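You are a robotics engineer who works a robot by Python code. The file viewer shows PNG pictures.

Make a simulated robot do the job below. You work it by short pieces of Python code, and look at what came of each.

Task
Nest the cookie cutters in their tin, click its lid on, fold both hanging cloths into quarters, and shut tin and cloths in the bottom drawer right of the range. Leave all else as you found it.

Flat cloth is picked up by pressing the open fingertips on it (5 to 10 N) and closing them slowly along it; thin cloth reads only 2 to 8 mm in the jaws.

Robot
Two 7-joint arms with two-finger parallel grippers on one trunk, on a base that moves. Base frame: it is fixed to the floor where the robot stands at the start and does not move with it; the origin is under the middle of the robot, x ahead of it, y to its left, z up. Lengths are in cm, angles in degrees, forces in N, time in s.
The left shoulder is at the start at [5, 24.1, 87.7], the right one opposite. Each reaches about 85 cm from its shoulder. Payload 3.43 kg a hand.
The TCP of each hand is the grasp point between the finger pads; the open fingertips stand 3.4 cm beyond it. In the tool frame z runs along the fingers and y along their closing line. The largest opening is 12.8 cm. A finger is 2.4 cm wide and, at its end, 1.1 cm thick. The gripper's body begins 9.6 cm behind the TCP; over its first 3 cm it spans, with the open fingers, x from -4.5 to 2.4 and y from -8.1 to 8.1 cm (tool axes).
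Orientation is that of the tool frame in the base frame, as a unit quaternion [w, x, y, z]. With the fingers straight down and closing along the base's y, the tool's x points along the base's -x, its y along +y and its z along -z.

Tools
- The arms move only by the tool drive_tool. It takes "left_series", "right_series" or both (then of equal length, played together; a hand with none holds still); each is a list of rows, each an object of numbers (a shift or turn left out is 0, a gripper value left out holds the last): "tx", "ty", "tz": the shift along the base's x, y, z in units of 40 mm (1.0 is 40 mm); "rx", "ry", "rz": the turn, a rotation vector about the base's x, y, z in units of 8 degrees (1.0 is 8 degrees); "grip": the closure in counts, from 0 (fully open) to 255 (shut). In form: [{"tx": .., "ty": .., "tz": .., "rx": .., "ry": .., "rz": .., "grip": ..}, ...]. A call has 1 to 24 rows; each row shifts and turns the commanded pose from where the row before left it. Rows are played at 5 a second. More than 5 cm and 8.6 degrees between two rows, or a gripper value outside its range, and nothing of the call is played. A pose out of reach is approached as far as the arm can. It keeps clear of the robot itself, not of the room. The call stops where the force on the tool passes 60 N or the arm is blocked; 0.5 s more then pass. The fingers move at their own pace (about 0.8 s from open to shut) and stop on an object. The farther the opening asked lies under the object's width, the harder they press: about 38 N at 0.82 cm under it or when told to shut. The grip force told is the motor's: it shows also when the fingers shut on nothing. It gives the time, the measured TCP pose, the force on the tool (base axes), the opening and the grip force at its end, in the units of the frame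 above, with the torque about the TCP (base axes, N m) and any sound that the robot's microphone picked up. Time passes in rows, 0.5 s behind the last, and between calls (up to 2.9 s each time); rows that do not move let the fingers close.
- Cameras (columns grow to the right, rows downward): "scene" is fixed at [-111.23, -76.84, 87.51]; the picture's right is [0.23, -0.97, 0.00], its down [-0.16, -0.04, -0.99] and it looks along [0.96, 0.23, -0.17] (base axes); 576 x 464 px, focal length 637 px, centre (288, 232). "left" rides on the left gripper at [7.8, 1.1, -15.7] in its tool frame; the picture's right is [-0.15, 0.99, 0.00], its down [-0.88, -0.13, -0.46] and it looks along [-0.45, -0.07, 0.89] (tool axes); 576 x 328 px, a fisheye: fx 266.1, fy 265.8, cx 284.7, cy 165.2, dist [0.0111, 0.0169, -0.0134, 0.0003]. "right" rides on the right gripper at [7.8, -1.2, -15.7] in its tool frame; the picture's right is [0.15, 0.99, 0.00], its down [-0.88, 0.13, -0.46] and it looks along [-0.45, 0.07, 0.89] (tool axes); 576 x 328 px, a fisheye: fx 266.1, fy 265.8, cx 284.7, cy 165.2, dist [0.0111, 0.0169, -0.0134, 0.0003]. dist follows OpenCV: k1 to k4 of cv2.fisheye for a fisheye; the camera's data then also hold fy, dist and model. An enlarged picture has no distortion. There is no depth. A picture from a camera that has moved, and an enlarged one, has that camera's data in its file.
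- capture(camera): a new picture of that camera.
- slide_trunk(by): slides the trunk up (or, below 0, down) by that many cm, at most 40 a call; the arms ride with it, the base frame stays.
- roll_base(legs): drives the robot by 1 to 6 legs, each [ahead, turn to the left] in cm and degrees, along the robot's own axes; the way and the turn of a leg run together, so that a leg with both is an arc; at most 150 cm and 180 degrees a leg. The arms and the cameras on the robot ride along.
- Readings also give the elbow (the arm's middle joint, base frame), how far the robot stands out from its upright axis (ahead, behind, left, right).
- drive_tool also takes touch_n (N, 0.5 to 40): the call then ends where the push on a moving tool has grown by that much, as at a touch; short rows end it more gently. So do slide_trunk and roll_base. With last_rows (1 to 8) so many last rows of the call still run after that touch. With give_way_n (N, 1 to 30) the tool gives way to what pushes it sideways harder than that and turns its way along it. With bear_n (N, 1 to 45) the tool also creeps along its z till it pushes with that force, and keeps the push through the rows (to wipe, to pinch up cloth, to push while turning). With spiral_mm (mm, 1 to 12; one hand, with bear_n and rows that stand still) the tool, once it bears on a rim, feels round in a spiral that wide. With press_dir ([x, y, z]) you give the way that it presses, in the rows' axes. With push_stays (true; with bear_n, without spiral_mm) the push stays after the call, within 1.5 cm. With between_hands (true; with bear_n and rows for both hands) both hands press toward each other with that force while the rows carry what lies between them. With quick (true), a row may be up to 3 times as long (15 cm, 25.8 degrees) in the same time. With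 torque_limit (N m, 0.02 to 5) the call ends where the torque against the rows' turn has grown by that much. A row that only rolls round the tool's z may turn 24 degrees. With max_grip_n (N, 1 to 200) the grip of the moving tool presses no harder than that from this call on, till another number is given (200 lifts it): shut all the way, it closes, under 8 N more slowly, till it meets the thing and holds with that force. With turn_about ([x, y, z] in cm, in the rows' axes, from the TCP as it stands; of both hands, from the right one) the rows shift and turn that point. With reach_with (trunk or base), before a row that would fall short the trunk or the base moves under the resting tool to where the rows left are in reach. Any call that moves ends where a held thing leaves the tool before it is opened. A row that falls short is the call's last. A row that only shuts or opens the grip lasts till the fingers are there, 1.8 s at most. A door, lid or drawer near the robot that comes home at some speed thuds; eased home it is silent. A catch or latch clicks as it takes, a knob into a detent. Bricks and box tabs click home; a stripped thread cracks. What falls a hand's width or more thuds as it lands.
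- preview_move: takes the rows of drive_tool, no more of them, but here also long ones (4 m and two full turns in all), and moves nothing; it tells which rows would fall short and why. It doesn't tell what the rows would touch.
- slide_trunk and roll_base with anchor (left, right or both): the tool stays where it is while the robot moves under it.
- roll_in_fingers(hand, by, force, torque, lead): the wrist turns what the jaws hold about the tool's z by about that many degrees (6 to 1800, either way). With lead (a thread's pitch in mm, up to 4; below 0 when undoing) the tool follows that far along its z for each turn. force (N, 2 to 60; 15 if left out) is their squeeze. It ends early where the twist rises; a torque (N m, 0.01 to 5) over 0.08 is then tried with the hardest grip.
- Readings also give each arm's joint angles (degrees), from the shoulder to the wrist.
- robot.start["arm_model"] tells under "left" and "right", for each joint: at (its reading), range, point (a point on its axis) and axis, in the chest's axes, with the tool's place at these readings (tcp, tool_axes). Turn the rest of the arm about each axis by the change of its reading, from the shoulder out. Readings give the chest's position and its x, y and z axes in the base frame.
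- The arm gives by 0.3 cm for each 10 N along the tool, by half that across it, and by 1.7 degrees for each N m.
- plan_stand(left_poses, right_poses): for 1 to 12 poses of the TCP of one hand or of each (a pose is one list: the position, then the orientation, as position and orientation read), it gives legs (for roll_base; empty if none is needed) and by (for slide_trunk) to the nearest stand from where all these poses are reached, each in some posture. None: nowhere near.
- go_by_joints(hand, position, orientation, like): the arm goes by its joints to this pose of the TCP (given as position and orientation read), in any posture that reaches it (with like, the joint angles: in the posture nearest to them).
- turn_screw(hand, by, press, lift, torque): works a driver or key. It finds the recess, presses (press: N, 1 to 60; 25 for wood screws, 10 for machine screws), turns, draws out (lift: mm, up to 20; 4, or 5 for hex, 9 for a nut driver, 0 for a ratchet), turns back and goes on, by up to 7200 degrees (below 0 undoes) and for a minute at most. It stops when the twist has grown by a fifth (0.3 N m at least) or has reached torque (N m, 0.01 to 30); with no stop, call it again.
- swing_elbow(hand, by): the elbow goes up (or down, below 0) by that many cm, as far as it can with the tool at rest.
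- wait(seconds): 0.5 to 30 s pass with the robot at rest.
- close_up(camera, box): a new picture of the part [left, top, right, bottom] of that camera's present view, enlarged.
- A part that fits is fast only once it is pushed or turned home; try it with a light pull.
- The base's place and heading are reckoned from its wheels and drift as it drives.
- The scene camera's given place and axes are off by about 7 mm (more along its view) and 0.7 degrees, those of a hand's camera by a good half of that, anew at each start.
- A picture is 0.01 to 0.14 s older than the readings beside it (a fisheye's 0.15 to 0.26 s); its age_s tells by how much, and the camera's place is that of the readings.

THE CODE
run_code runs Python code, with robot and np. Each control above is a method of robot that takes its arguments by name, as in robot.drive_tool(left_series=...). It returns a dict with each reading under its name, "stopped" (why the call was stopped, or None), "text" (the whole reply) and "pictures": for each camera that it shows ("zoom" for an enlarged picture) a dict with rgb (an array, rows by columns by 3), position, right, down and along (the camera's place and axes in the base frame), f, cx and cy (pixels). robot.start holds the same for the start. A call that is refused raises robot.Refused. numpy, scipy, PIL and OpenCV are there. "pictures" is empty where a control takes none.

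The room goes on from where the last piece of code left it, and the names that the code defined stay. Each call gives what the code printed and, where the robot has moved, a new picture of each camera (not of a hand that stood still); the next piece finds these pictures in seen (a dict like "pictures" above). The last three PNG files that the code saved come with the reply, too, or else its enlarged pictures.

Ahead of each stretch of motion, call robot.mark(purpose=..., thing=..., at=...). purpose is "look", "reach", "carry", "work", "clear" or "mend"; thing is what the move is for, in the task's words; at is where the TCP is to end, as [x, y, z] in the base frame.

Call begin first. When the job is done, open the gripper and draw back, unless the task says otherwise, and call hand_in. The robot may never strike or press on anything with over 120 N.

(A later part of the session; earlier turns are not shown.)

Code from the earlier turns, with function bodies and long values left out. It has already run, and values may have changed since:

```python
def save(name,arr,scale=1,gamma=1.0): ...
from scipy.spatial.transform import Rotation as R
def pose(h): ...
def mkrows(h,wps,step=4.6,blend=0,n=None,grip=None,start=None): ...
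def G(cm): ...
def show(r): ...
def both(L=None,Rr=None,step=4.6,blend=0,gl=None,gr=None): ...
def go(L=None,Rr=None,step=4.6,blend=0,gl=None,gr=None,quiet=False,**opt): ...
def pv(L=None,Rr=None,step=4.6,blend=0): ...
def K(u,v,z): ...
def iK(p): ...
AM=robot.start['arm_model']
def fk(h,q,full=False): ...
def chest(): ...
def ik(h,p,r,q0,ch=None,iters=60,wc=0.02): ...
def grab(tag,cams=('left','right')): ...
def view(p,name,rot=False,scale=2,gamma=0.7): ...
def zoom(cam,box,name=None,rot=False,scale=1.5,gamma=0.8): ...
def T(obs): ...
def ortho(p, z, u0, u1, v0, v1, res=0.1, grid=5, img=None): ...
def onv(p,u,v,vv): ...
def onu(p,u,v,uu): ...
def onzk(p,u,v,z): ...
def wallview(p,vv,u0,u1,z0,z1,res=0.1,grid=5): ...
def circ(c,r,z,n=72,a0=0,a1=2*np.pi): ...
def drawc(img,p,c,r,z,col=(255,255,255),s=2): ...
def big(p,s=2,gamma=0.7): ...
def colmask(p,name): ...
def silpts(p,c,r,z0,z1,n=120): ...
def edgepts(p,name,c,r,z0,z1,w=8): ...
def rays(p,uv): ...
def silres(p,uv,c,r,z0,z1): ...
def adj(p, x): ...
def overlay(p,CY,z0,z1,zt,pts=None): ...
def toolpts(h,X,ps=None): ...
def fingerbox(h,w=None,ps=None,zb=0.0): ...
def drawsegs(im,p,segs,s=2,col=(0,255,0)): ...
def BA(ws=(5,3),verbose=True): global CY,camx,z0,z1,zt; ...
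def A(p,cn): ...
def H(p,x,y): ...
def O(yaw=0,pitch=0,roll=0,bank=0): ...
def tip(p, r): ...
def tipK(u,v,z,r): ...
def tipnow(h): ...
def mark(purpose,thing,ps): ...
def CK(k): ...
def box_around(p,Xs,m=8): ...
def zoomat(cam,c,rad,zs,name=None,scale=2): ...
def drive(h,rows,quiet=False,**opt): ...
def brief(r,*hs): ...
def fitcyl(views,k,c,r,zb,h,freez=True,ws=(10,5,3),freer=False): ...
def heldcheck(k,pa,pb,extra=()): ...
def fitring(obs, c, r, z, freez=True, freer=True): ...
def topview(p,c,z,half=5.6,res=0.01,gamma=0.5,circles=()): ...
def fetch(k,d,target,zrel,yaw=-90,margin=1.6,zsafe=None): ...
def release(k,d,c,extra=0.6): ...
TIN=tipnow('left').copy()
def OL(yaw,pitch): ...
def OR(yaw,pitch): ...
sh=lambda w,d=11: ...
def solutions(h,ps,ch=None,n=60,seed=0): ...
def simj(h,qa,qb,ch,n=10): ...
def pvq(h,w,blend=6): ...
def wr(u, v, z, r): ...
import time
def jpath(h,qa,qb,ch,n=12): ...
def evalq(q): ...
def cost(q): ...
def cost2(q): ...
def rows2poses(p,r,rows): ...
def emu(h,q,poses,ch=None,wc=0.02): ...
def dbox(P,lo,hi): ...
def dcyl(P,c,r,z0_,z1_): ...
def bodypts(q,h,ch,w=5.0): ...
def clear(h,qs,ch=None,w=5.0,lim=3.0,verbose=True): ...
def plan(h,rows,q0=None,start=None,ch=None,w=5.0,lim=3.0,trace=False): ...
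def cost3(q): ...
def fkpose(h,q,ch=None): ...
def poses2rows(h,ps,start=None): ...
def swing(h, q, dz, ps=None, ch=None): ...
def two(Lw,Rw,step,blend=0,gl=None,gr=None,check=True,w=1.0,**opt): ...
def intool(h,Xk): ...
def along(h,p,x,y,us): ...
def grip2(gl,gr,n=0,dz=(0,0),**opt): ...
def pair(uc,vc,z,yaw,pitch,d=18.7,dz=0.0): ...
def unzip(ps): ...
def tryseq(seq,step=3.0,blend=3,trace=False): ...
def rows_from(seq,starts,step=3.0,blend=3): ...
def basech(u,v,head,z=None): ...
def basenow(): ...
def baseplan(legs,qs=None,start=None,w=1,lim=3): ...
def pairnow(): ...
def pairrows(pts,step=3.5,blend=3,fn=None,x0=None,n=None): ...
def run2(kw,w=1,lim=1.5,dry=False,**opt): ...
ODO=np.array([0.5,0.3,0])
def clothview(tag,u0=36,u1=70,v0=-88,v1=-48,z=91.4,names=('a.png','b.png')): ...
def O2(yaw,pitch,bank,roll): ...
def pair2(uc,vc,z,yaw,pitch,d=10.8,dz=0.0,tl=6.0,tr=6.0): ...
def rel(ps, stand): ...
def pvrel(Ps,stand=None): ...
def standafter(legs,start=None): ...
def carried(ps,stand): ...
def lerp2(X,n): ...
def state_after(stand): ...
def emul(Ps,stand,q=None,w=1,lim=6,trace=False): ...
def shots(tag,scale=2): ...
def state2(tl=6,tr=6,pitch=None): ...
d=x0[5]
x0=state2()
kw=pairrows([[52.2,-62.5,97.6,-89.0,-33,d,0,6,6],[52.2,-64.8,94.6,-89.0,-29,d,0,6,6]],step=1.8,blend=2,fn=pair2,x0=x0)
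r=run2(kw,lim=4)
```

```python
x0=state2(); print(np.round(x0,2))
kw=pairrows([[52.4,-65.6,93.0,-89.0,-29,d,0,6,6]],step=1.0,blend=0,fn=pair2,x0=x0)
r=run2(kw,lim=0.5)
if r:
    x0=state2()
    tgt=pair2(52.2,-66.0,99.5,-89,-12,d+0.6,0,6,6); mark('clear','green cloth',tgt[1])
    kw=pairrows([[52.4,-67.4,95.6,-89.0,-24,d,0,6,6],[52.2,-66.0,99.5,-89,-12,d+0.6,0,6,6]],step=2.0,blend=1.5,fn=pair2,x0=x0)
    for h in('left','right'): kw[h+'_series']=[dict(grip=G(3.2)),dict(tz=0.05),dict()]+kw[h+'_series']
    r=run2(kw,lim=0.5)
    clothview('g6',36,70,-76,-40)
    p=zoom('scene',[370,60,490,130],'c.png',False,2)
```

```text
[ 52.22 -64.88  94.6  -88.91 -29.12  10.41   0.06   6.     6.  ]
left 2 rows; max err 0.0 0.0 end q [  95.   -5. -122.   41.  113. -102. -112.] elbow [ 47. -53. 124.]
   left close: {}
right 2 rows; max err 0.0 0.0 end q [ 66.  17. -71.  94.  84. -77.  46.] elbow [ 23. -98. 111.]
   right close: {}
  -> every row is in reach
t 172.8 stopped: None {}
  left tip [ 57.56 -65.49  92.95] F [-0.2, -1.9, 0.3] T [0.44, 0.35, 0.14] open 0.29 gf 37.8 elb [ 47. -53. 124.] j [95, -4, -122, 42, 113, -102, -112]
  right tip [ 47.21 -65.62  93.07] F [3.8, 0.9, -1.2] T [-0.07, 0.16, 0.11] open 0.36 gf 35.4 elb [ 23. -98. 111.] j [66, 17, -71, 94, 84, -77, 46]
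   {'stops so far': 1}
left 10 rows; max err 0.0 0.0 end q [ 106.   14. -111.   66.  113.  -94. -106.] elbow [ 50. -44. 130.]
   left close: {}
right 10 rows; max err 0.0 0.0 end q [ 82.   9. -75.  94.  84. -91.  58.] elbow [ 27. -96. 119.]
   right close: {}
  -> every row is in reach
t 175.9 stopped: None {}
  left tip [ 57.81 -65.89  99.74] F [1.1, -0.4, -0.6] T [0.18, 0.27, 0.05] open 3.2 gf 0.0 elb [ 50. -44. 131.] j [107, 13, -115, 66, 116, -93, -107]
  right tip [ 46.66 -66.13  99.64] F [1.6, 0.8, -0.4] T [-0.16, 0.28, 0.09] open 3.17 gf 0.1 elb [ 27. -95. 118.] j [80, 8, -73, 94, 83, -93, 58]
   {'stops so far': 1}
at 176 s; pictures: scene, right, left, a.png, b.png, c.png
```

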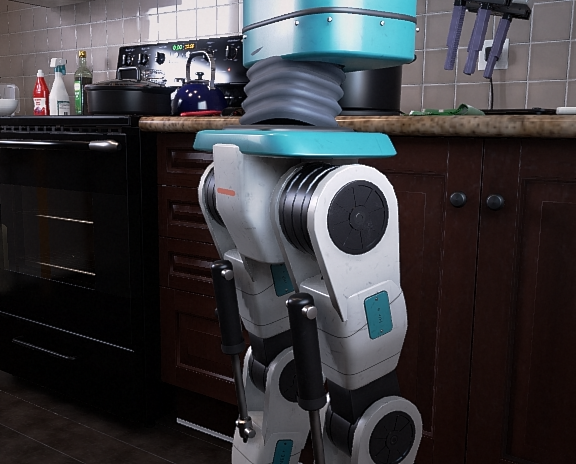

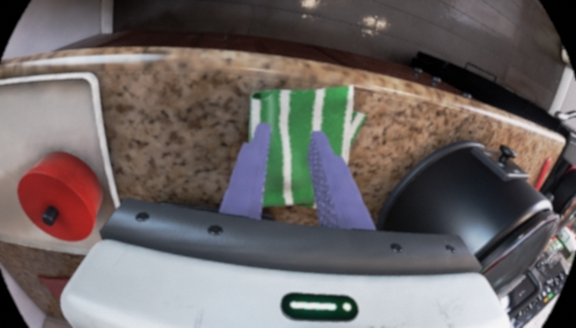

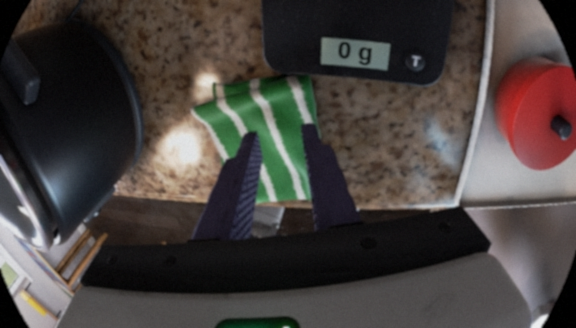

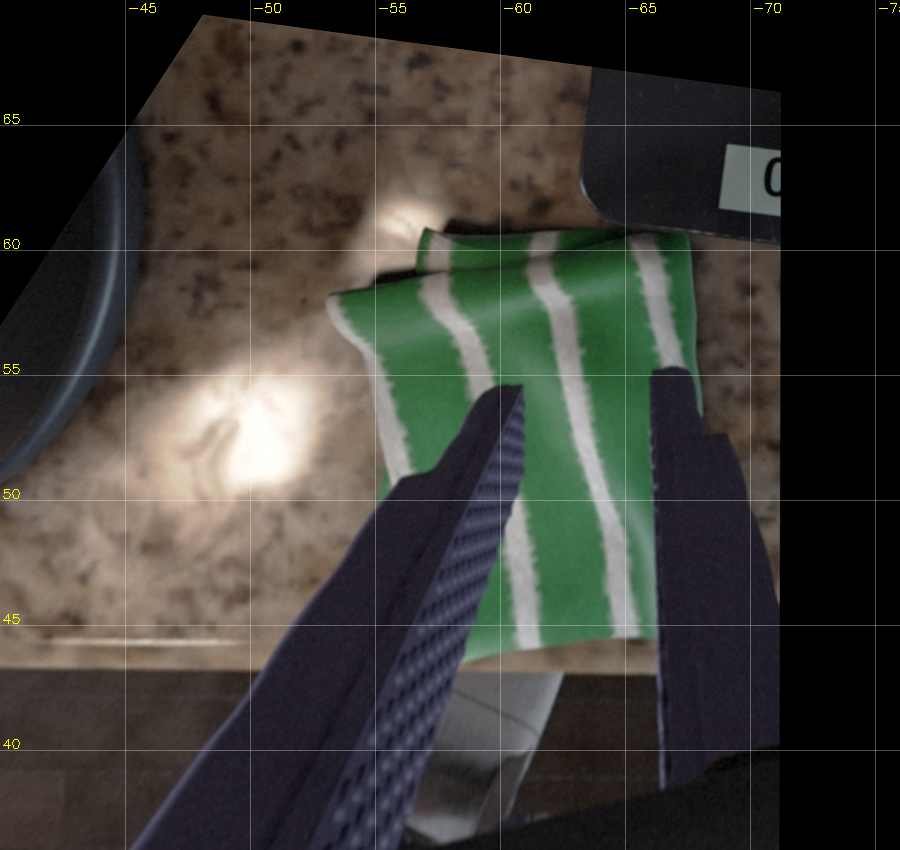

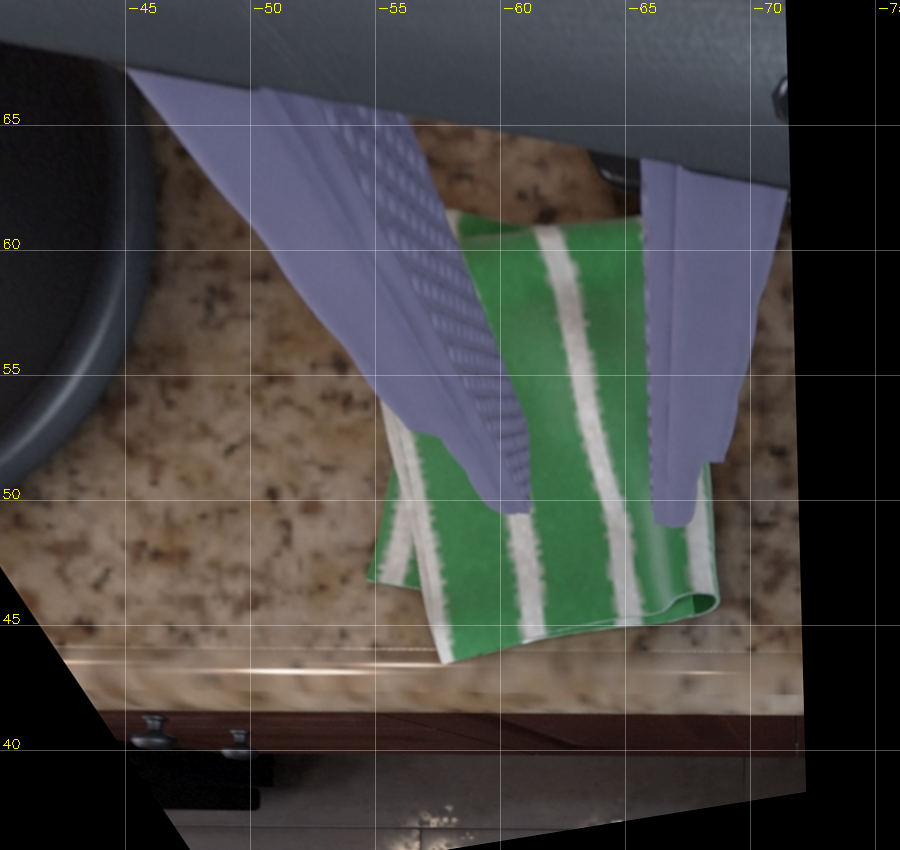

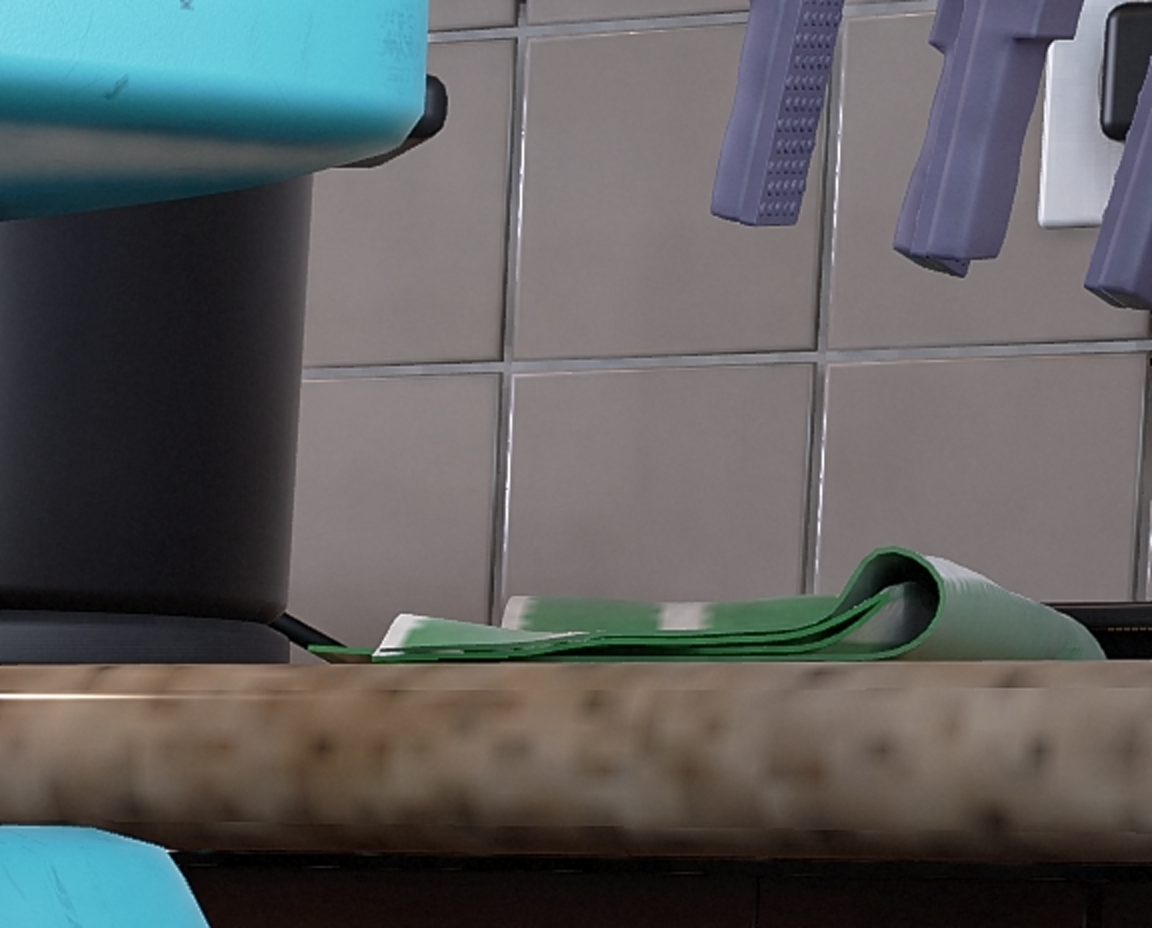

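```python
Rp0=tipK(51.3,-61.8,92.9,O2(-87,0,24,-90))
Rp1=tipK(47.7,-51.9,92.9,O2(-94,0,24,-90))
Lp=tipK(60.5,-72,107.5,O2(-89,15,-4,90))
kw=both([Lp],[tipK(50.5,-62.5,96.5,O2(-87,-3,20,-90)),Rp0],step=2.4,blend=2)
print(len(kw['left_series']))
run2(kw,lim=4,dry=True)
rows2=mkrows('right',[Rp1],1.3,0,start=Rp0); print(len(rows2))
q,_=plan('right',kw['right_series'],lim=4); plan('right',rows2,q0=q,start=Rp0,w=1,lim=6)
print(robot.preview_move(left_series=poses2rows('left',[Lp,Lp]),right_series=poses2rows('right',[Rp0,Rp1]))['text'])
```

```text
9
left 9 rows; max err 0.0 0.0 end q [ 109.   25. -102.   72.  116.  -79. -110.] elbow [ 50. -37. 132.]
   left close: {}
right 9 rows; max err 0.0 0.0 end q [ 80.  -1. -90.  96.  58. -83.  70.] elbow [ 29. -90. 117.]
   right close: {('fingers', 'counter'): (1.2, 8)}
  -> every row is in reach
10
right 9 rows; max err 0.0 0.0 end q [ 80.  -1. -90.  96.  58. -83.  70.] elbow [ 29. -90. 117.]
   right close: {('fingers', 'counter'): (1.2, 8)}
right 10 rows; max err 0.0 0.0 end q [ 80. -20. -92.  88.  56. -90.  87.] elbow [ 31. -81. 117.]
   right close: {('body', 'cooker'): (5.4, 9), ('fingers', 'counter'): (1.2, 0), ('fingers', 'cabinet'): (5.4, 0)}
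right hand would fall short: row 2 (row 2: the arm would meet the robot's body; short by 1.3 cm and 1.0 degrees; no clear posture reaches the last pose from here; it does with the tool turned by [13.0, 6.0, 4.0] degrees about the base axes; with reach_with the robot looks for a place from which the rows are in reach)
at 176 s; pictures: scene
```

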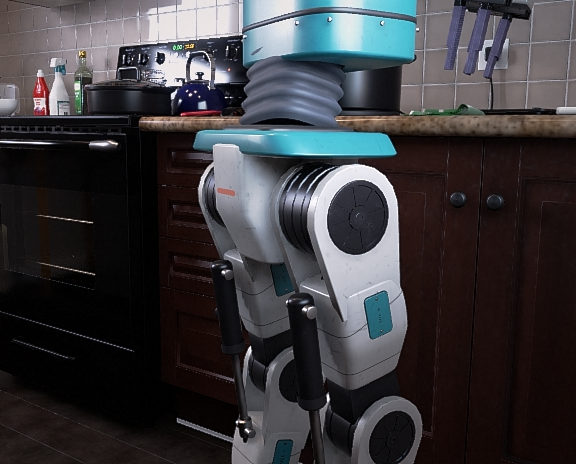

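```python
for u0,bk,pt,vv in((52.5,18,0,-61.8),(52.5,24,0,-61.8),(52.5,14,0,-62.3),(52,10,-12,-61.8),(53.5,20,0,-62.3)):
    Rp0=tipK(u0,vv,92.7,O2(-87,pt,bk,-90)); Rp1=tipK(u0-3.6,vv+9.6,92.7,O2(-94,pt,bk,-90))
    print(u0,bk,pt,robot.preview_move(left_series=poses2rows('left',[Lp,Lp]),right_series=poses2rows('right',[Rp0,Rp1]))['text'][:150])
    plan('right',mkrows('right',[Rp0,Rp1],2),lim=6,w=1)
```

```text
52.5 18 0 right hand would fall short: row 2 (row 2: the arm would meet the robot's body; short by 2.2 cm and 1.0 degrees; no clear posture reaches the last pos
right 12 rows; max err 0.0 0.0 end q [ 80. -21. -90.  80.  62. -89.  79.] elbow [ 31. -80. 118.]
   right close: {('body', 'cooker'): (3.7, 11), ('fingers', 'counter'): (1.1, 5), ('fingers', 'cabinet'): (5.3, 5)}
52.5 24 0 right hand would fall short: row 2 (row 2: the arm would meet the robot's body; short by 1.3 cm and 1.0 degrees; no clear posture reaches the last pos
right 14 rows; max err 0.0 0.0 end q [ 79. -20. -92.  86.  55. -89.  84.] elbow [ 31. -81. 117.]
   right close: {('body', 'cooker'): (4.7, 13), ('fingers', 'counter'): (1.0, 7), ('fingers', 'cabinet'): (5.2, 7)}
52.5 14 0 right hand would fall short: row 2 (row 2: the arm would meet the robot's body; short by 2.3 cm and 2.0 degrees; no clear posture reaches the last pos
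right 12 rows; max err 0.0 0.0 end q [ 81. -21. -89.  76.  67. -89.  76.] elbow [ 31. -80. 118.]
   right close: {('body', 'cooker'): (3.4, 11), ('fingers', 'counter'): (1.2, 5), ('fingers', 'cabinet'): (5.4, 5)}
52 10 -12 every row is in reach
right 12 rows; max err 0.0 0.0 end q [ 76. -13. -84.  82.  70. -82.  73.] elbow [ 30. -84. 116.]
   right close: {('body', 'cooker'): (5.2, 11), ('fingers', 'counter'): (1.0, 11), ('fingers', 'cabinet'): (5.2, 11)}
53.5 20 0 right hand would fall short: row 2 (row 2: the arm would meet the robot's body; short by 1.6 cm and 1.0 degrees; no clear posture reaches the last pos
right 13 rows; max err 0.0 0.0 end q [ 80. -20. -90.  80.  60. -88.  79.] elbow [ 31. -81. 118.]
   right close: {('body', 'cooker'): (3.6, 12), ('fingers', 'counter'): (1.1, 12), ('fingers', 'cabinet'): (5.3, 12)}
at 176 s; pictures: scene
```

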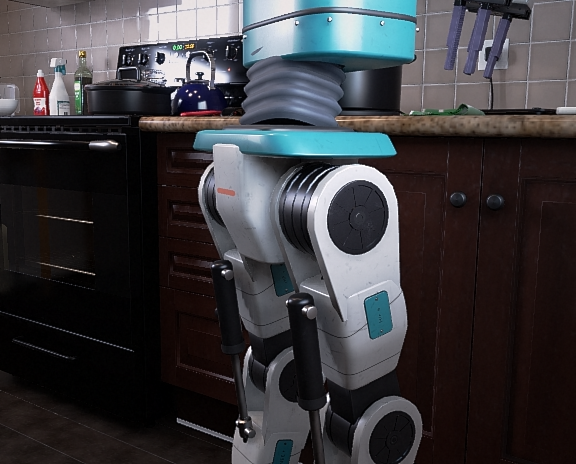

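```python
Rp0=tipK(51.0,-60.9,92.9,O2(-87,-14,1,-90))
c0=np.array([51.0,-60.9])+2.62*np.array([np.cos(np.radians(-87)),np.sin(np.radians(-87))]); c1=c0+[-3.7,9.8]
t1=c1-2.62*np.array([np.cos(np.radians(-94)),np.sin(np.radians(-94))])
Rp1=tipK(t1[0],t1[1],92.9,O2(-94,-14,1,-90)); print(c0,c1,t1)
Lp=tipK(61.5,-72,107.5,O2(-89,12,-6,90))
print(robot.preview_move(left_series=poses2rows('left',[Lp,Lp]),right_series=poses2rows('right',[Rp0,Rp1]))['text'][:200])
kw=both([tipK(59.5,-67.5,103,O2(-89,-4,-7,90)),Lp],[tipK(49.2,-62.3,96.5,O2(-88,-13,3,-90)),Rp0],step=2.4,blend=2)
rows2=mkrows('right',[Rp1],1.3,0,start=Rp0)
plan('right',mkrows('right',[Rp0,Rp1],2),lim=6,w=1)
mark('carry','green cloth',Rp1)
r=run2(kw,lim=3)
if r:
    r=drive('right',[dict() for _ in range(5)]+rows2+[dict()],bear_n=5,press_dir=[0,0,-1])
    p=robot.capture(camera='right')['pictures']['right']; save('b.png',ortho(A(zoomat('right',K(48,-52,91.4),11,[91.3]),'R'),91.4,36,70,-72,-36,0.04,5))
    p=zoom('scene',[350,60,470,130],'c.png',False,2)
```

```text
[ 51.14 -63.52] [ 47.44 -53.72] [ 47.62 -51.1 ]
every row is in reach
right 12 rows; max err 0.0 0.0 end q [ 77. -15. -82.  72.  79. -83.  66.] elbow [ 31. -83. 116.]
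   right close: {('body', 'cooker'): (4.0, 11), ('fingers', 'counter'): (1.3, 11), ('fingers', 'cabinet'): (5.5, 11)}
left 8 rows; max err 0.0 0.0 end q [ 108.   21. -102.   63.  118.  -84. -114.] elbow [ 50. -40. 132.]
   left close: {}
right 8 rows; max err 0.0 0.0 end q [ 77.  -5. -79.  71.  83. -86.  46.] elbow [ 30. -89. 116.]
   right close: {('fingers', 'counter'): (1.3, 7)}
  -> every row is in reach
t 177.9 stopped: None {}
  left tip [ 61.49 -71.92 107.47] F [1.5, -1.8, 0.7] T [0.45, 0.19, -0.1] open 3.2 gf 0.1 elb [ 50. -40. 132.] j [110, 21, -104, 63, 120, -83, -115]
  right tip [ 51.   -60.86  92.92] F [1.4, 1.1, -0.6] T [-0.18, 0.22, 0.09] open 3.17 gf 0.0 elb [ 30. -88. 116.] j [76, -5, -77, 70, 81, -88, 46]
   {'stops so far': 1}
t 181.3 stopped: None {}
  right tip [ 47.65 -51.15  92.06] F [0.7, -0.6, 5.4] T [-0.29, 0.15, -0.06] open 3.17 gf 0.1 elb [ 30. -82. 114.] j [73, -16, -80, 72, 75, -86, 64]
   {'stops so far': 1}
at 181 s; pictures: scene, right, left, b.png, c.png
```

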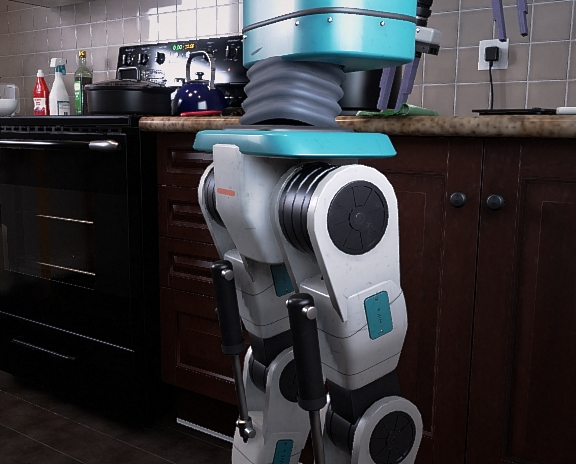

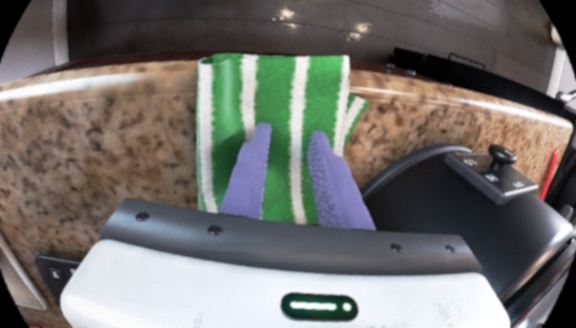

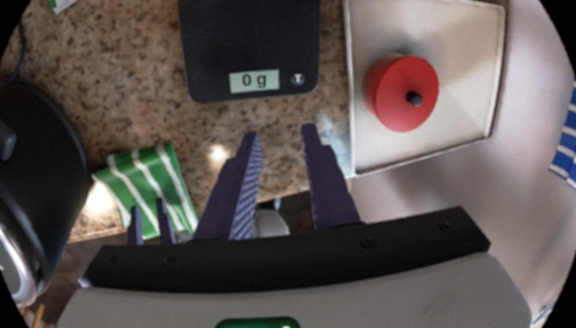

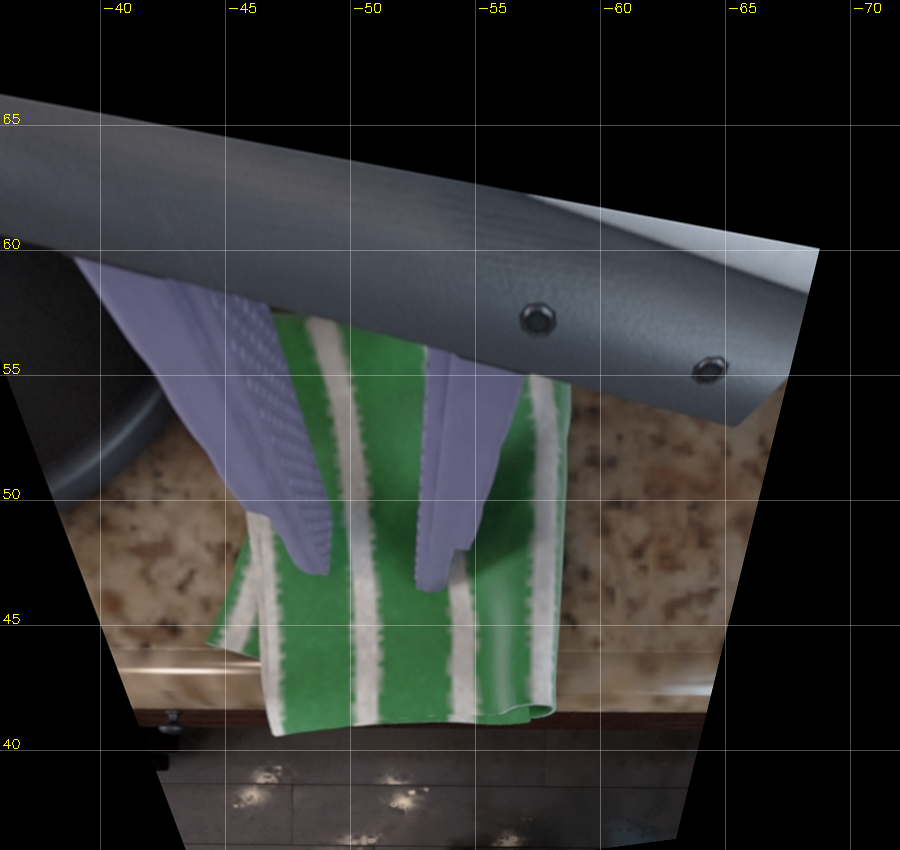

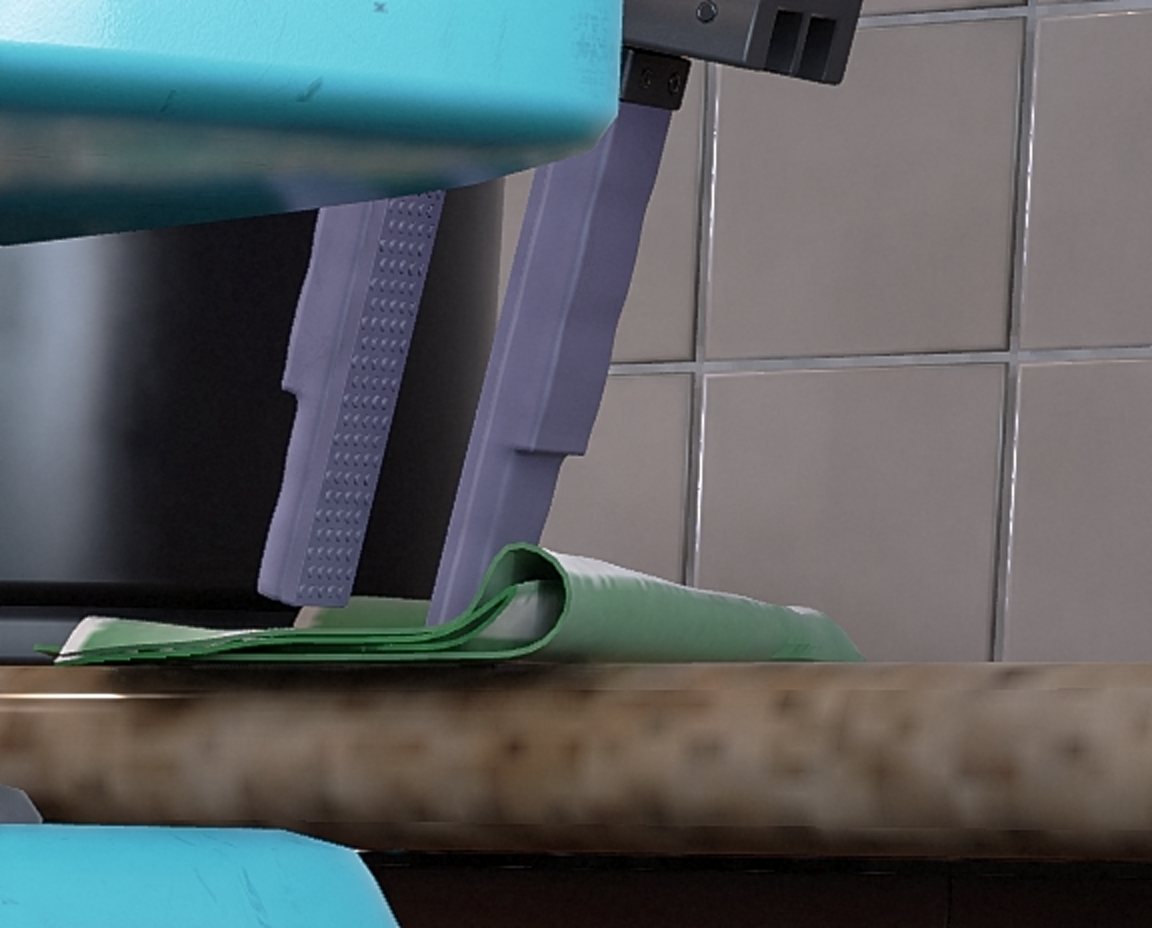

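```python
pL=A(robot.capture(camera='left')['pictures']['left'],'L')
print('tin knob',onzk(pL,418,99,98.4).round(1),'tin lid', [onzk(pL,x,y,96.6).round(1) for x,y in((377,97),(439,92),(408,56),(405,131))])
print(TIN, ODO)
def pair3(uc,vc,z,yaw,pitch,d=18.5,dz=0.0,tl=0,tr=0): return pair2(uc,vc,z,yaw,pitch,d,dz,tl,tr)
def interp(a,b,n):
    from scipy.spatial.transform import Slerp
    s=Slerp([0,1],R.concatenate([a[1],b[1]])); return [(a[0]+(b[0]-a[0])*t,s(t)) for t in np.linspace(0,1,n+1)[1:]]
def chain(P0,Ps,ns):
    out=[]
    for P,n in zip(Ps,ns):
        out+=list(zip(interp(P0[0],P[0],n),interp(P0[1],P[1],n))); P0=P
    return out
RUP=tipK(46,-64,106,O2(-90,12,4,-90))
for legs in([[14,-28]],[[0,-22],[15,0]],[[0,-15],[15,-10]],[[0,-25],[17,5]]):
    st=standafter(legs); print(legs,np.round(st,1))
    P0=(carried(pose('left'),st),carried(RUP,st)); print('   tips after drive',[iK(p[0]+p[1].apply([0,0,3.4])).round(0) for p in P0])
    Ps=[pair2(58.3,-104,108,-90,70,18.5,0,4,6),pair2(58.3,-111,111.5,-90,116,18.5,0,8,10),pair2(58.3,-118.8,111.5,-90,116,18.5,0,8,10),pair2(58.3,-118.8,113,-90,116,18.5,0,8,10),pair2(58.3,-110,104,-90,85,18.5,0,8,10)]
    seq=chain(P0,Ps,[4,3,1,1,3])
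    Lp_=[pose('left')]+[rel(p[0],st) for p in seq]; Rp_=[RUP]+[rel(p[1],st) for p in seq]
    print('  ',robot.preview_move(left_series=poses2rows('left',Lp_),right_series=poses2rows('right',Rp_))['text'][:400])
    emul(chain(P0,Ps,[10,8,2,1,6]),st,lim=3)
```

```text
tin knob [ 58.6 -92.4  98.4] tin lid [array([ 59.1, -86.9,  96.6]), array([ 58.3, -98. ,  96.6]), array([ 64.1, -91.8,  96.6]), array([ 53.1, -91.9,  96.6])]
[ 58.29 -92.49  96.87] [0.5 0.3 0. ]
[[14, -28]] [ 16.8 -64.8 -52.8]
   tips after drive [array([  58., -105.,  107.]), array([ 48., -91., 106.])]
   right hand would fall short: row 4, 5, 6, 7, 8, 9, 10, 11, 12, 13 (row 4: the arm would meet the robot's body; short by 2.6 cm and 15.0 degrees; another posture of the arm reaches the last pose; with reach_with the robot looks for a place from which the rows are in reach)
   left max err 0.1 0.2 end q [  81.   52. -107.   89.   64.   20.  -71.] elbow [ 70. -56. 119.]
      {('upper arm', 'cooker'): (2.7, 14), ('elbow', 'cooker'): (1.4, 14), ('body', 'tin'): (1.5, 26)}
   right max err 5.9 10.0 end q [  98.  -19. -128.   88.   41. -114.   49.] elbow [ 27. -99. 125.]
      {('body', 'tin'): (2.8, 26)}
[[0, -22], [15, 0]] [ 16.2 -67.  -46.8]
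   tips after drive [array([  62., -103.,  107.]), array([ 50., -89., 106.])]
   left hand would fall short: row 8, 9, 10, 11 (row 8: joint 7 at its end (1 is at the shoulder); short by 1.5 cm and 10.0 degrees; another posture of the arm reaches the last pose; with reach_with the robot looks for a place from which the rows are in reach)
right hand would fall short: row 4, 5, 6, 7, 8, 9, 10, 11, 12, 13 (row 4: the arm would meet the robot's body; short by 0.6 cm and 3.0 degrees
   left max err 0.0 29.3 end q [  28.    2.    6.   85.   70.  -63. -150.] elbow [ 50. -65.  96.]
      {('upper arm', 'counter'): (-0.4, 26), ('upper arm', 'cooker'): (-3.8, 12), ('elbow', 'counter'): (-1.7, 26), ('elbow', 'cabinet'): (2.5, 26), ('elbow', 'cooker'): (-5.1, 12), ('elbow', 'scale'): (2.4, 15), ('forearm', 'counter'): (2.0, 17), ('forearm', 'tin'): (-0.4, 19), ('forearm', 'scale'): (0.8, 17), ('body', 'tin'): (1.5, 26)}
   right max err 6.5 15.8 end q [ 104.  -21. -133.   91.   55. -113.   58.] elbow [ 30. -99. 128.]
      {('body', 'tin'): (2.8, 26)}
[[0, -15], [15, -10]] [ 16.6 -66.6 -49.8]
   tips after drive [array([  60., -104.,  107.]), array([ 50., -91., 106.])]
   left hand would fall short: row 8, 9, 10, 11 (row 8: joint 7 at its end (1 is at the shoulder); short by 1.3 cm and 8.0 degrees; another posture of the arm reaches the last pose; with reach_with the robot looks for a place from which the rows are in reach)
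right hand would fall short: row 4, 5, 6, 7, 8, 9, 10, 11, 12, 13 (row 4: the arm would meet the robot's body; short by 2.6 cm and 15.0 degrees
   left max err 0.0 26.6 end q [  26.    4.    9.   88.   70.  -63. -149.] elbow [ 50. -65.  96.]
      {('upper arm', 'counter'): (-1.0, 26), ('upper arm', 'cooker'): (-3.9, 12), ('elbow', 'counter'): (-2.3, 26), ('elbow', 'cabinet'): (1.9, 26), ('elbow', 'cooker'): (-5.2, 12), ('elbow', 'scale'): (2.0, 15), ('forearm', 'counter'): (1.5, 17), ('forearm', 'tin'): (-0.8, 19), ('forearm', 'scale'): (0.5, 17), ('body', 'tin'): (1.5, 26)}
   right max err 7.4 13.8 end q [ 102.  -22. -131.   90.   50. -114.   55.] elbow [ 29. -99. 127.]
      {('body', 'tin'): (2.8, 26)}
[[0, -25], [17, 5]] [ 17.5 -68.6 -44.8]
   tips after drive [array([  64., -102.,  107.]), array([ 52., -90., 106.])]
   left hand would fall short: row 8, 9, 10, 11 (row 8: joint 7 at its end (1 is at the shoulder); short by 1.3 cm and 8.0 degrees; another posture of the arm reaches the last pose; with reach_with the robot looks for a place from which the rows are in reach)
right hand would fall short: row 4, 5, 6, 7, 8, 9, 10, 11, 12, 13 (row 4: the arm would meet the robot's body; short by 0.4 cm and 2.0 degrees;
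   left max err 0.0 26.7 end q [  26.    2.    4.   88.   70.  -63. -149.] elbow [ 50. -65.  96.]
      {('upper arm', 'counter'): (-1.0, 26), ('upper arm', 'cooker'): (-3.9, 12), ('elbow', 'counter'): (-2.3, 26), ('elbow', 'cabinet'): (1.9, 26), ('elbow', 'cooker'): (-5.2, 12), ('elbow', 'scale'): (2.1, 15), ('forearm', 'counter'): (1.5, 17), ('forearm', 'upper'): (2.8, 0), ('forearm', 'tin'): (-0.8, 19), ('forearm', 'scale'): (0.5, 17), ('body', 'tin'): (1.5, 26)}
   right max err 7.2 20.0 end q [ 106.  -22. -135.   96.   61. -114.   64.] elbow [ 33. -99. 129.]
      {('body', 'tin'): (2.9, 26)}
at 181 s; pictures: scene
```

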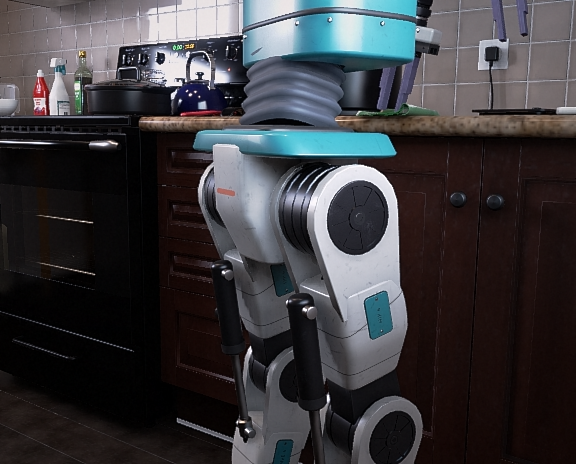

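```python
RNG=np.array(AM['left']['range'])
def margin(q): return np.minimum(q-RNG[:,0],RNG[:,1]-q).min()
def bestsol(h,ps,ch,n=30,filt=None,top=2):
    out=[]
    for q,pts in solutions(h,ps,ch,n):
        if filt and not filt(q): continue
        bad=clear(h,[q],ch,3.4,99,False); cl=min((v[0],k) for k,v in bad.items() if k[0] in('upper arm','elbow','forearm','wrist'))
        out.append((min(margin(q)/4,cl[0]),q,iK(pts[3]),cl))
    out.sort(key=lambda x:-x[0])
    for o in out[:top]: print('     ',h,round(o[0],1),o[1].round(0),'elb',o[2].round(0),o[3])
    return out
t0=time.time()
for st in((16,-67,-47,122.6),(16,-73,-45,122.6),(16,-73,-45,112),(14,-78,-35,122.6),(16,-80,-45,122.6)):
    ch=basech(*st); print(st)
    P=pair2(58.3,-118.8,112,-90,116,18.5,0,8,20)
    bestsol('left',P[0],ch); bestsol('right',P[1],ch,filt=lambda q:q[1]<90)
print(time.time()-t0)
```

```text
(16, -67, -47, 122.6)
      left 3.5 [  78.   17. -120.   47.  -99.  -62.  109.] elb [ 63. -70. 116.] (3.5, ('forearm', 'tin'))
      left 3.5 [  75.   19. -110.   47.   72.   58.  -70.] elb [ 63. -69. 114.] (3.5, ('forearm', 'tin'))
      right 5.3 [ 32.  10. -60.  94. -80. -78. -16.] elb [  11. -102.   97.] (5.3, ('forearm', 'counter'))
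      right 5.3 [ 18.  -1. -41.  94. -97. -60. -17.] elb [ 11. -94.  94.] (5.3, ('forearm', 'counter'))
(16, -73, -45, 122.6)
      left 3.5 [  70.   30.  -98.   62. -119.  -53.  108.] elb [ 65. -68. 113.] (3.5, ('forearm', 'tin'))
      left 3.5 [  83.   25. -126.   62.  -95.  -66.  103.] elb [ 65. -71. 118.] (3.5, ('forearm', 'tin'))
      right 4.8 [  13.   -4.  -46.   97. -101.  -65.  -20.] elb [ 11. -97.  93.] (5.3, ('forearm', 'counter'))
      right 4.4 [ 28.   7. -63.  97. -85. -84. -21.] elb [  12. -106.   96.] (4.4, ('elbow', 'sill'))
(16, -73, -45, 112)
      left 3.5 [  90.   34. -112.   75. -101.  -49.  104.] elb [ 67. -67. 111.] (3.5, ('forearm', 'tin'))
      left 3.4 [  83.   36. -100.   75.   69.   43.  -74.] elb [ 67. -66. 108.] (3.4, ('forearm', 'tin'))
      right 4.8 [ 32.   2. -55. 108. -79. -79. -40.] elb [  15. -106.   86.] (4.8, ('forearm', 'counter'))
      right 4.8 [ 36.   4. -59. 108. -76. -83. -39.] elb [  16. -108.   88.] (4.8, ('elbow', 'sill'))
(14, -78, -35, 122.6)
      left 3.3 [  78.   19. -116.   53. -111.  -63.  114.] elb [ 60. -71. 115.] (3.3, ('forearm', 'tin'))
      left 3.3 [  75.   19. -110.   53.   64.   61.  -65.] elb [ 60. -71. 114.] (3.3, ('forearm', 'tin'))
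      right 4.8 [   9.   -4.  -45.  101. -106.  -72.  -24.] elb [  11. -101.   92.] (5.3, ('forearm', 'counter'))
      right 4.1 [ 10.  -3. -46. 101.  75.  74. 155.] elb [  12. -102.   92.] (5.3, ('forearm', 'counter'))
(16, -80, -45, 122.6)
      left 3.5 [  67.   43.  -96.   78. -121.  -52.  104.] elb [ 66. -68. 113.] (3.5, ('forearm', 'tin'))
      left 3.5 [  87.   37. -130.   78.  -96.  -69.   98.] elb [ 67. -72. 120.] (3.5, ('forearm', 'tin'))
      right 3.9 [ 11.  -7. -55.  97.  75.  73. 157.] elb [  11. -102.   93.] (5.3, ('forearm', 'counter'))
      right 3.7 [  10.   -8.  -53.   97. -107.  -71.  -23.] elb [  11. -101.   93.] (5.3, ('forearm', 'counter'))
3.657634973526001
at 181 s; pictures: none, as the robot has not moved
```

```python
LEGS=[[0,-27],[16,7]]; st=standafter(LEGS); chB=basech(*st); print(np.round(st,1))
GP=pair2(58.3,-118.8,111.5,-90,116,18.5,0,8,20); PRE=pair2(58.3,-110.5,111.5,-90,116,18.5,0,8,20)
def uncarry(ps,stand): return rel(ps,stand)
# travel poses, given where they will be after the drive
for Lm,Rm_ in (((73,-100,109,-50,50),(50,-97,109,-65,50)),((72,-102,110,-55,55),(50,-100,110,-60,55)),((72,-100,110,-45,45),(52,-100,110,-55,45))):
    ML=tipK(*Lm[:3],O2(Lm[3],Lm[4],0,90)); MR=tipK(*Rm_[:3],O2(Rm_[3],Rm_[4],0,-90))
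    TL,TR=rel(ML,st),rel(MR,st); print('travel tips now',[iK(p[0]+p[1].apply([0,0,3.4])).round(0) for p in(TL,TR)])
    UP=tipK(47,-54,98,O2(-92,-8,1,-90))
    s1=chain((pose('left'),pose('right')),[(pose('left'),UP),(TL,TR)],[1,5])
    s2=chain((ML,MR),[PRE,GP],[6,1])
    Lp_=[p[0] for p in s1]+[rel(p[0],st) for p in s2]; Rp_=[p[1] for p in s1]+[rel(p[1],st) for p in s2]
    print('  ',robot.preview_move(left_series=poses2rows('left',Lp_),right_series=poses2rows('right',Rp_))['text'][:500])
    q=emul(chain((pose('left'),pose('right')),[(pose('left'),UP),(TL,TR)],[2,14]),basenow(),lim=3)
    baseplan(LEGS,q)
    q=emul(chain((ML,MR),[PRE,GP],[14,3]),st,q,lim=3,trace=3)
```

```text
[ 16.6 -68.  -44.8]
travel tips now [array([ 70., -67., 109.]), array([ 47., -72., 109.])]
   right hand would fall short: row 9, 10, 11, 12, 13 (row 9: the arm would meet the robot's body; short by 1.0 cm and 5.0 degrees; another posture of the arm reaches the last pose; with reach_with the robot looks for a place from which the rows are in reach)
   left max err 0.0 0.0 end q [ 115.   44. -113.  112.   55.  -58.  -13.] elbow [ 49. -27. 132.]
      {}
   right max err 0.0 0.0 end q [ 116.   -9.  -99.  107.   74. -105.   41.] elbow [ 28. -86. 135.]
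      {}
base -> 16.6 -68.0 -44.8 close: {}
   left max err 0.0 0.0 end q [ 44.  -3.  -4.  47. -57.  53. -24.] elbow [ 52. -72. 102.]
         [ 112.   46. -113.  114.   47.  -54.  -10.] [ 67. -54. 130.] [ 60. -83. 125.]
         [ 101.   52. -109.  116.   20.  -41.   -0.] [ 68. -52. 126.] [ 61. -81. 119.]
         [ 81.  55. -96. 111. -16. -27.  15.] [ 68. -51. 119.] [ 64. -80. 113.]
         [ 40.  43. -50.  99. -80.  -2.  49.] [ 63. -52. 105.] [ 67. -81. 107.]
         [ 26.   8.  -7.  79. -63.  43.  -3.] [ 51. -62.  96.] [ 70. -85. 102.]
         [ 38.  -0.  -5.  56. -58.  52. -19.] [ 52. -69.  99.] [ 71. -92. 100.]
      {('upper arm', 'counter'): (-0.9, 11), ('upper arm', 'cooker'): (-3.1, 8), ('elbow', 'counter'): (-2.2, 11), ('elbow', 'cabinet'): (2.0, 11), ('elbow', 'cooker'): (-4.4, 8), ('forearm', 'counter'): (1.7, 12), ('forearm', 'tin'): (-0.2, 16), ('forearm', 'scale'): (0.5, 13), ('body', 'tin'): (1.9, 11)}
   right max err 6.2 17.1 end q [ 104.  -15. -146.   98.   31. -114.   56.] elbow [  30. -103.  128.]
         [ 117.  -10. -103.  108.   72. -105.   43.] [  28. -103.  136.] [ 41. -78. 125.]
         [ 120.  -15. -113.  109.   67. -107.   49.] [  28. -100.  137.] [ 40. -78. 120.]
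         [ 120.  -21. -124.  109.   62. -111.   54.] [ 30. -97. 136.] [ 40. -79. 114.]
         [ 116.  -22. -136.  107.   56. -114.   59.] [ 31. -98. 134.] [ 40. -84. 109.]
         [ 109.  -22. -146.  101.   50. -114.   62.] [ 31. -99. 130.] [ 40. -88. 104.]
         [ 106.  -21. -146.   99.   38. -114.   60.] [  32. -100.  129.] [ 41. -88. 102.]
      {}
travel tips now [array([ 70., -69., 110.]), array([ 48., -75., 110.])]
   right hand would fall short: row 10, 11, 12, 13 (row 10: the arm would meet the robot's body; short by 1.7 cm and 10.0 degrees; another posture of the arm reaches the last pose; with reach_with the robot looks for a place from which the rows are in reach)
   left max err 0.0 0.0 end q [ 112.   45. -111.  113.   48.  -55.  -13.] elbow [ 49. -27. 131.]
      {}
   right max err 0.0 0.0 end q [ 117.   -3. -102.  114.   67. -103.   39.] elbow [ 27. -88. 136.]
      {}
base -> 16.6 -68.0 -44.8 close: {}
   left max err 0.0 0.0 end q [ 44.  -2.  -7.  47. -54.  53. -25.] elbow [ 52. -71. 102.]
         [ 109.   47. -110.  115.   40.  -51.  -10.] [ 67. -54. 129.] [ 60. -83. 124.]
         [  96.   52. -106.  115.   14.  -38.   -1.] [ 68. -52. 124.] [ 61. -81. 119.]
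         [ 76.  54. -90. 109. -20. -24.  15.] [ 68. -51. 118.] [ 64. -81. 113.]
         [ 33.  35. -37.  97. -76.   7.  36.] [ 60. -53. 102.] [ 67. -82. 107.]
         [ 27.  10.  -9.  79. -60.  42.  -5.] [ 52. -62.  96.] [ 70. -85. 101.]
         [ 38.   1.  -7.  56. -55.  51. -20.] [ 52. -69.  99.] [ 71. -92. 100.]
      {('upper arm', 'counter'): (-0.5, 12), ('upper arm', 'cooker'): (-2.9, 8), ('elbow', 'counter'): (-1.8, 12), ('elbow', 'cabinet'): (2.4, 12), ('elbow', 'cooker'): (-4.2, 8), ('forearm', 'counter'): (1.8, 13), ('forearm', 'tin'): (-0.1, 16), ('forearm', 'scale'): (0.5, 13), ('body', 'tin'): (1.9, 11)}
   right max err 6.2 17.1 end q [ 104.  -15. -146.   98.   31. -114.   56.] elbow [  30. -103.  128.]
         [ 118.   -5. -105.  114.   65. -104.   41.] [  26. -105.  137.] [ 39. -81. 124.]
         [ 120.  -11. -115.  114.   60. -107.   48.] [  27. -102.  137.] [ 38. -80. 119.]
         [ 119.  -18. -126.  112.   56. -112.   54.] [ 29. -99. 136.] [ 38. -81. 113.]
         [ 116.  -22. -137.  108.   53. -114.   59.] [ 31. -98. 134.] [ 39. -85. 108.]
         [ 109.  -22. -146.  101.   49. -114.   62.] [ 31. -99. 130.] [ 40. -88. 104.]
         [ 106.  -21. -146.   99.   38. -114.   60.] [  32. -100.  129.] [ 41. -88. 102.]
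      {}
travel tips now [array([ 69., -67., 110.]), array([ 50., -74., 110.])]
   right hand would fall short: row 10, 11, 12, 13 (row 10: the arm would meet the robot's body; short by 0.4 cm and 3.0 degrees; another posture of the arm reaches the last pose; with reach_with the robot looks for a place from which the rows are in reach)
   left max err 0.0 0.0 end q [ 120.   38. -115.  108.   66.  -63.  -11.] elbow [ 49. -30. 134.]
      {}
   right max err 0.0 0.0 end q [113.   3. -96. 109.  69. -98.  25.] elbow [ 27. -92. 134.]
      {}
base -> 16.6 -68.0 -44.8 close: {('left', 'elbow', 'upper'): (2.3, -45)}
   left max err 0.0 0.0 end q [  66.   19.  -88.   47. -131.  -51.  115.] elbow [ 62. -68. 110.]
         [ 118.   41. -115.  111.   57.  -58.   -9.] [ 66. -57. 133.] [ 59. -85. 127.]
         [ 108.   48. -113.  116.   28.  -46.    1.] [ 68. -54. 128.] [ 60. -82. 122.]
         [  89.   53. -103.  113.   -9.  -32.   16.] [ 68. -52. 122.] [ 62. -81. 115.]
         [ 56.  49. -71. 101. -66. -15.  47.] [ 66. -52. 111.] [ 66. -82. 108.]
         [  60.   41.  -82.   80. -125.  -37.  104.] [ 66. -56. 110.] [ 70. -85. 102.]
         [  64.   25.  -87.   56. -130.  -49.  112.] [ 64. -65. 110.] [ 71. -92. 100.]
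      {('upper arm', 'cooker'): (-2.6, 9), ('elbow', 'cooker'): (-3.9, 9), ('elbow', 'upper'): (2.5, 0), ('forearm', 'tin'): (2.8, 16), ('body', 'tin'): (1.9, 12)}
   right max err 6.2 17.1 end q [ 104.  -15. -146.   98.   31. -114.   56.] elbow [  30. -103.  128.]
         [114.   1. -99. 111.  66. -99.  28.] [  24. -108.  135.] [ 41. -84. 127.]
         [ 116.   -4. -109.  113.   58. -104.   37.] [  26. -105.  136.] [ 39. -82. 122.]
         [ 117.  -12. -121.  113.   52. -111.   45.] [  28. -102.  135.] [ 39. -82. 116.]
         [ 116.  -21. -135.  109.   51. -114.   55.] [ 31. -98. 134.] [ 39. -83. 109.]
         [ 110.  -22. -146.  102.   49. -114.   62.] [ 31. -99. 130.] [ 40. -88. 104.]
         [ 106.  -21. -146.   99.   38. -114.   60.] [  32. -100.  129.] [ 41. -88. 102.]
      {}
at 181 s; pictures: scene
```

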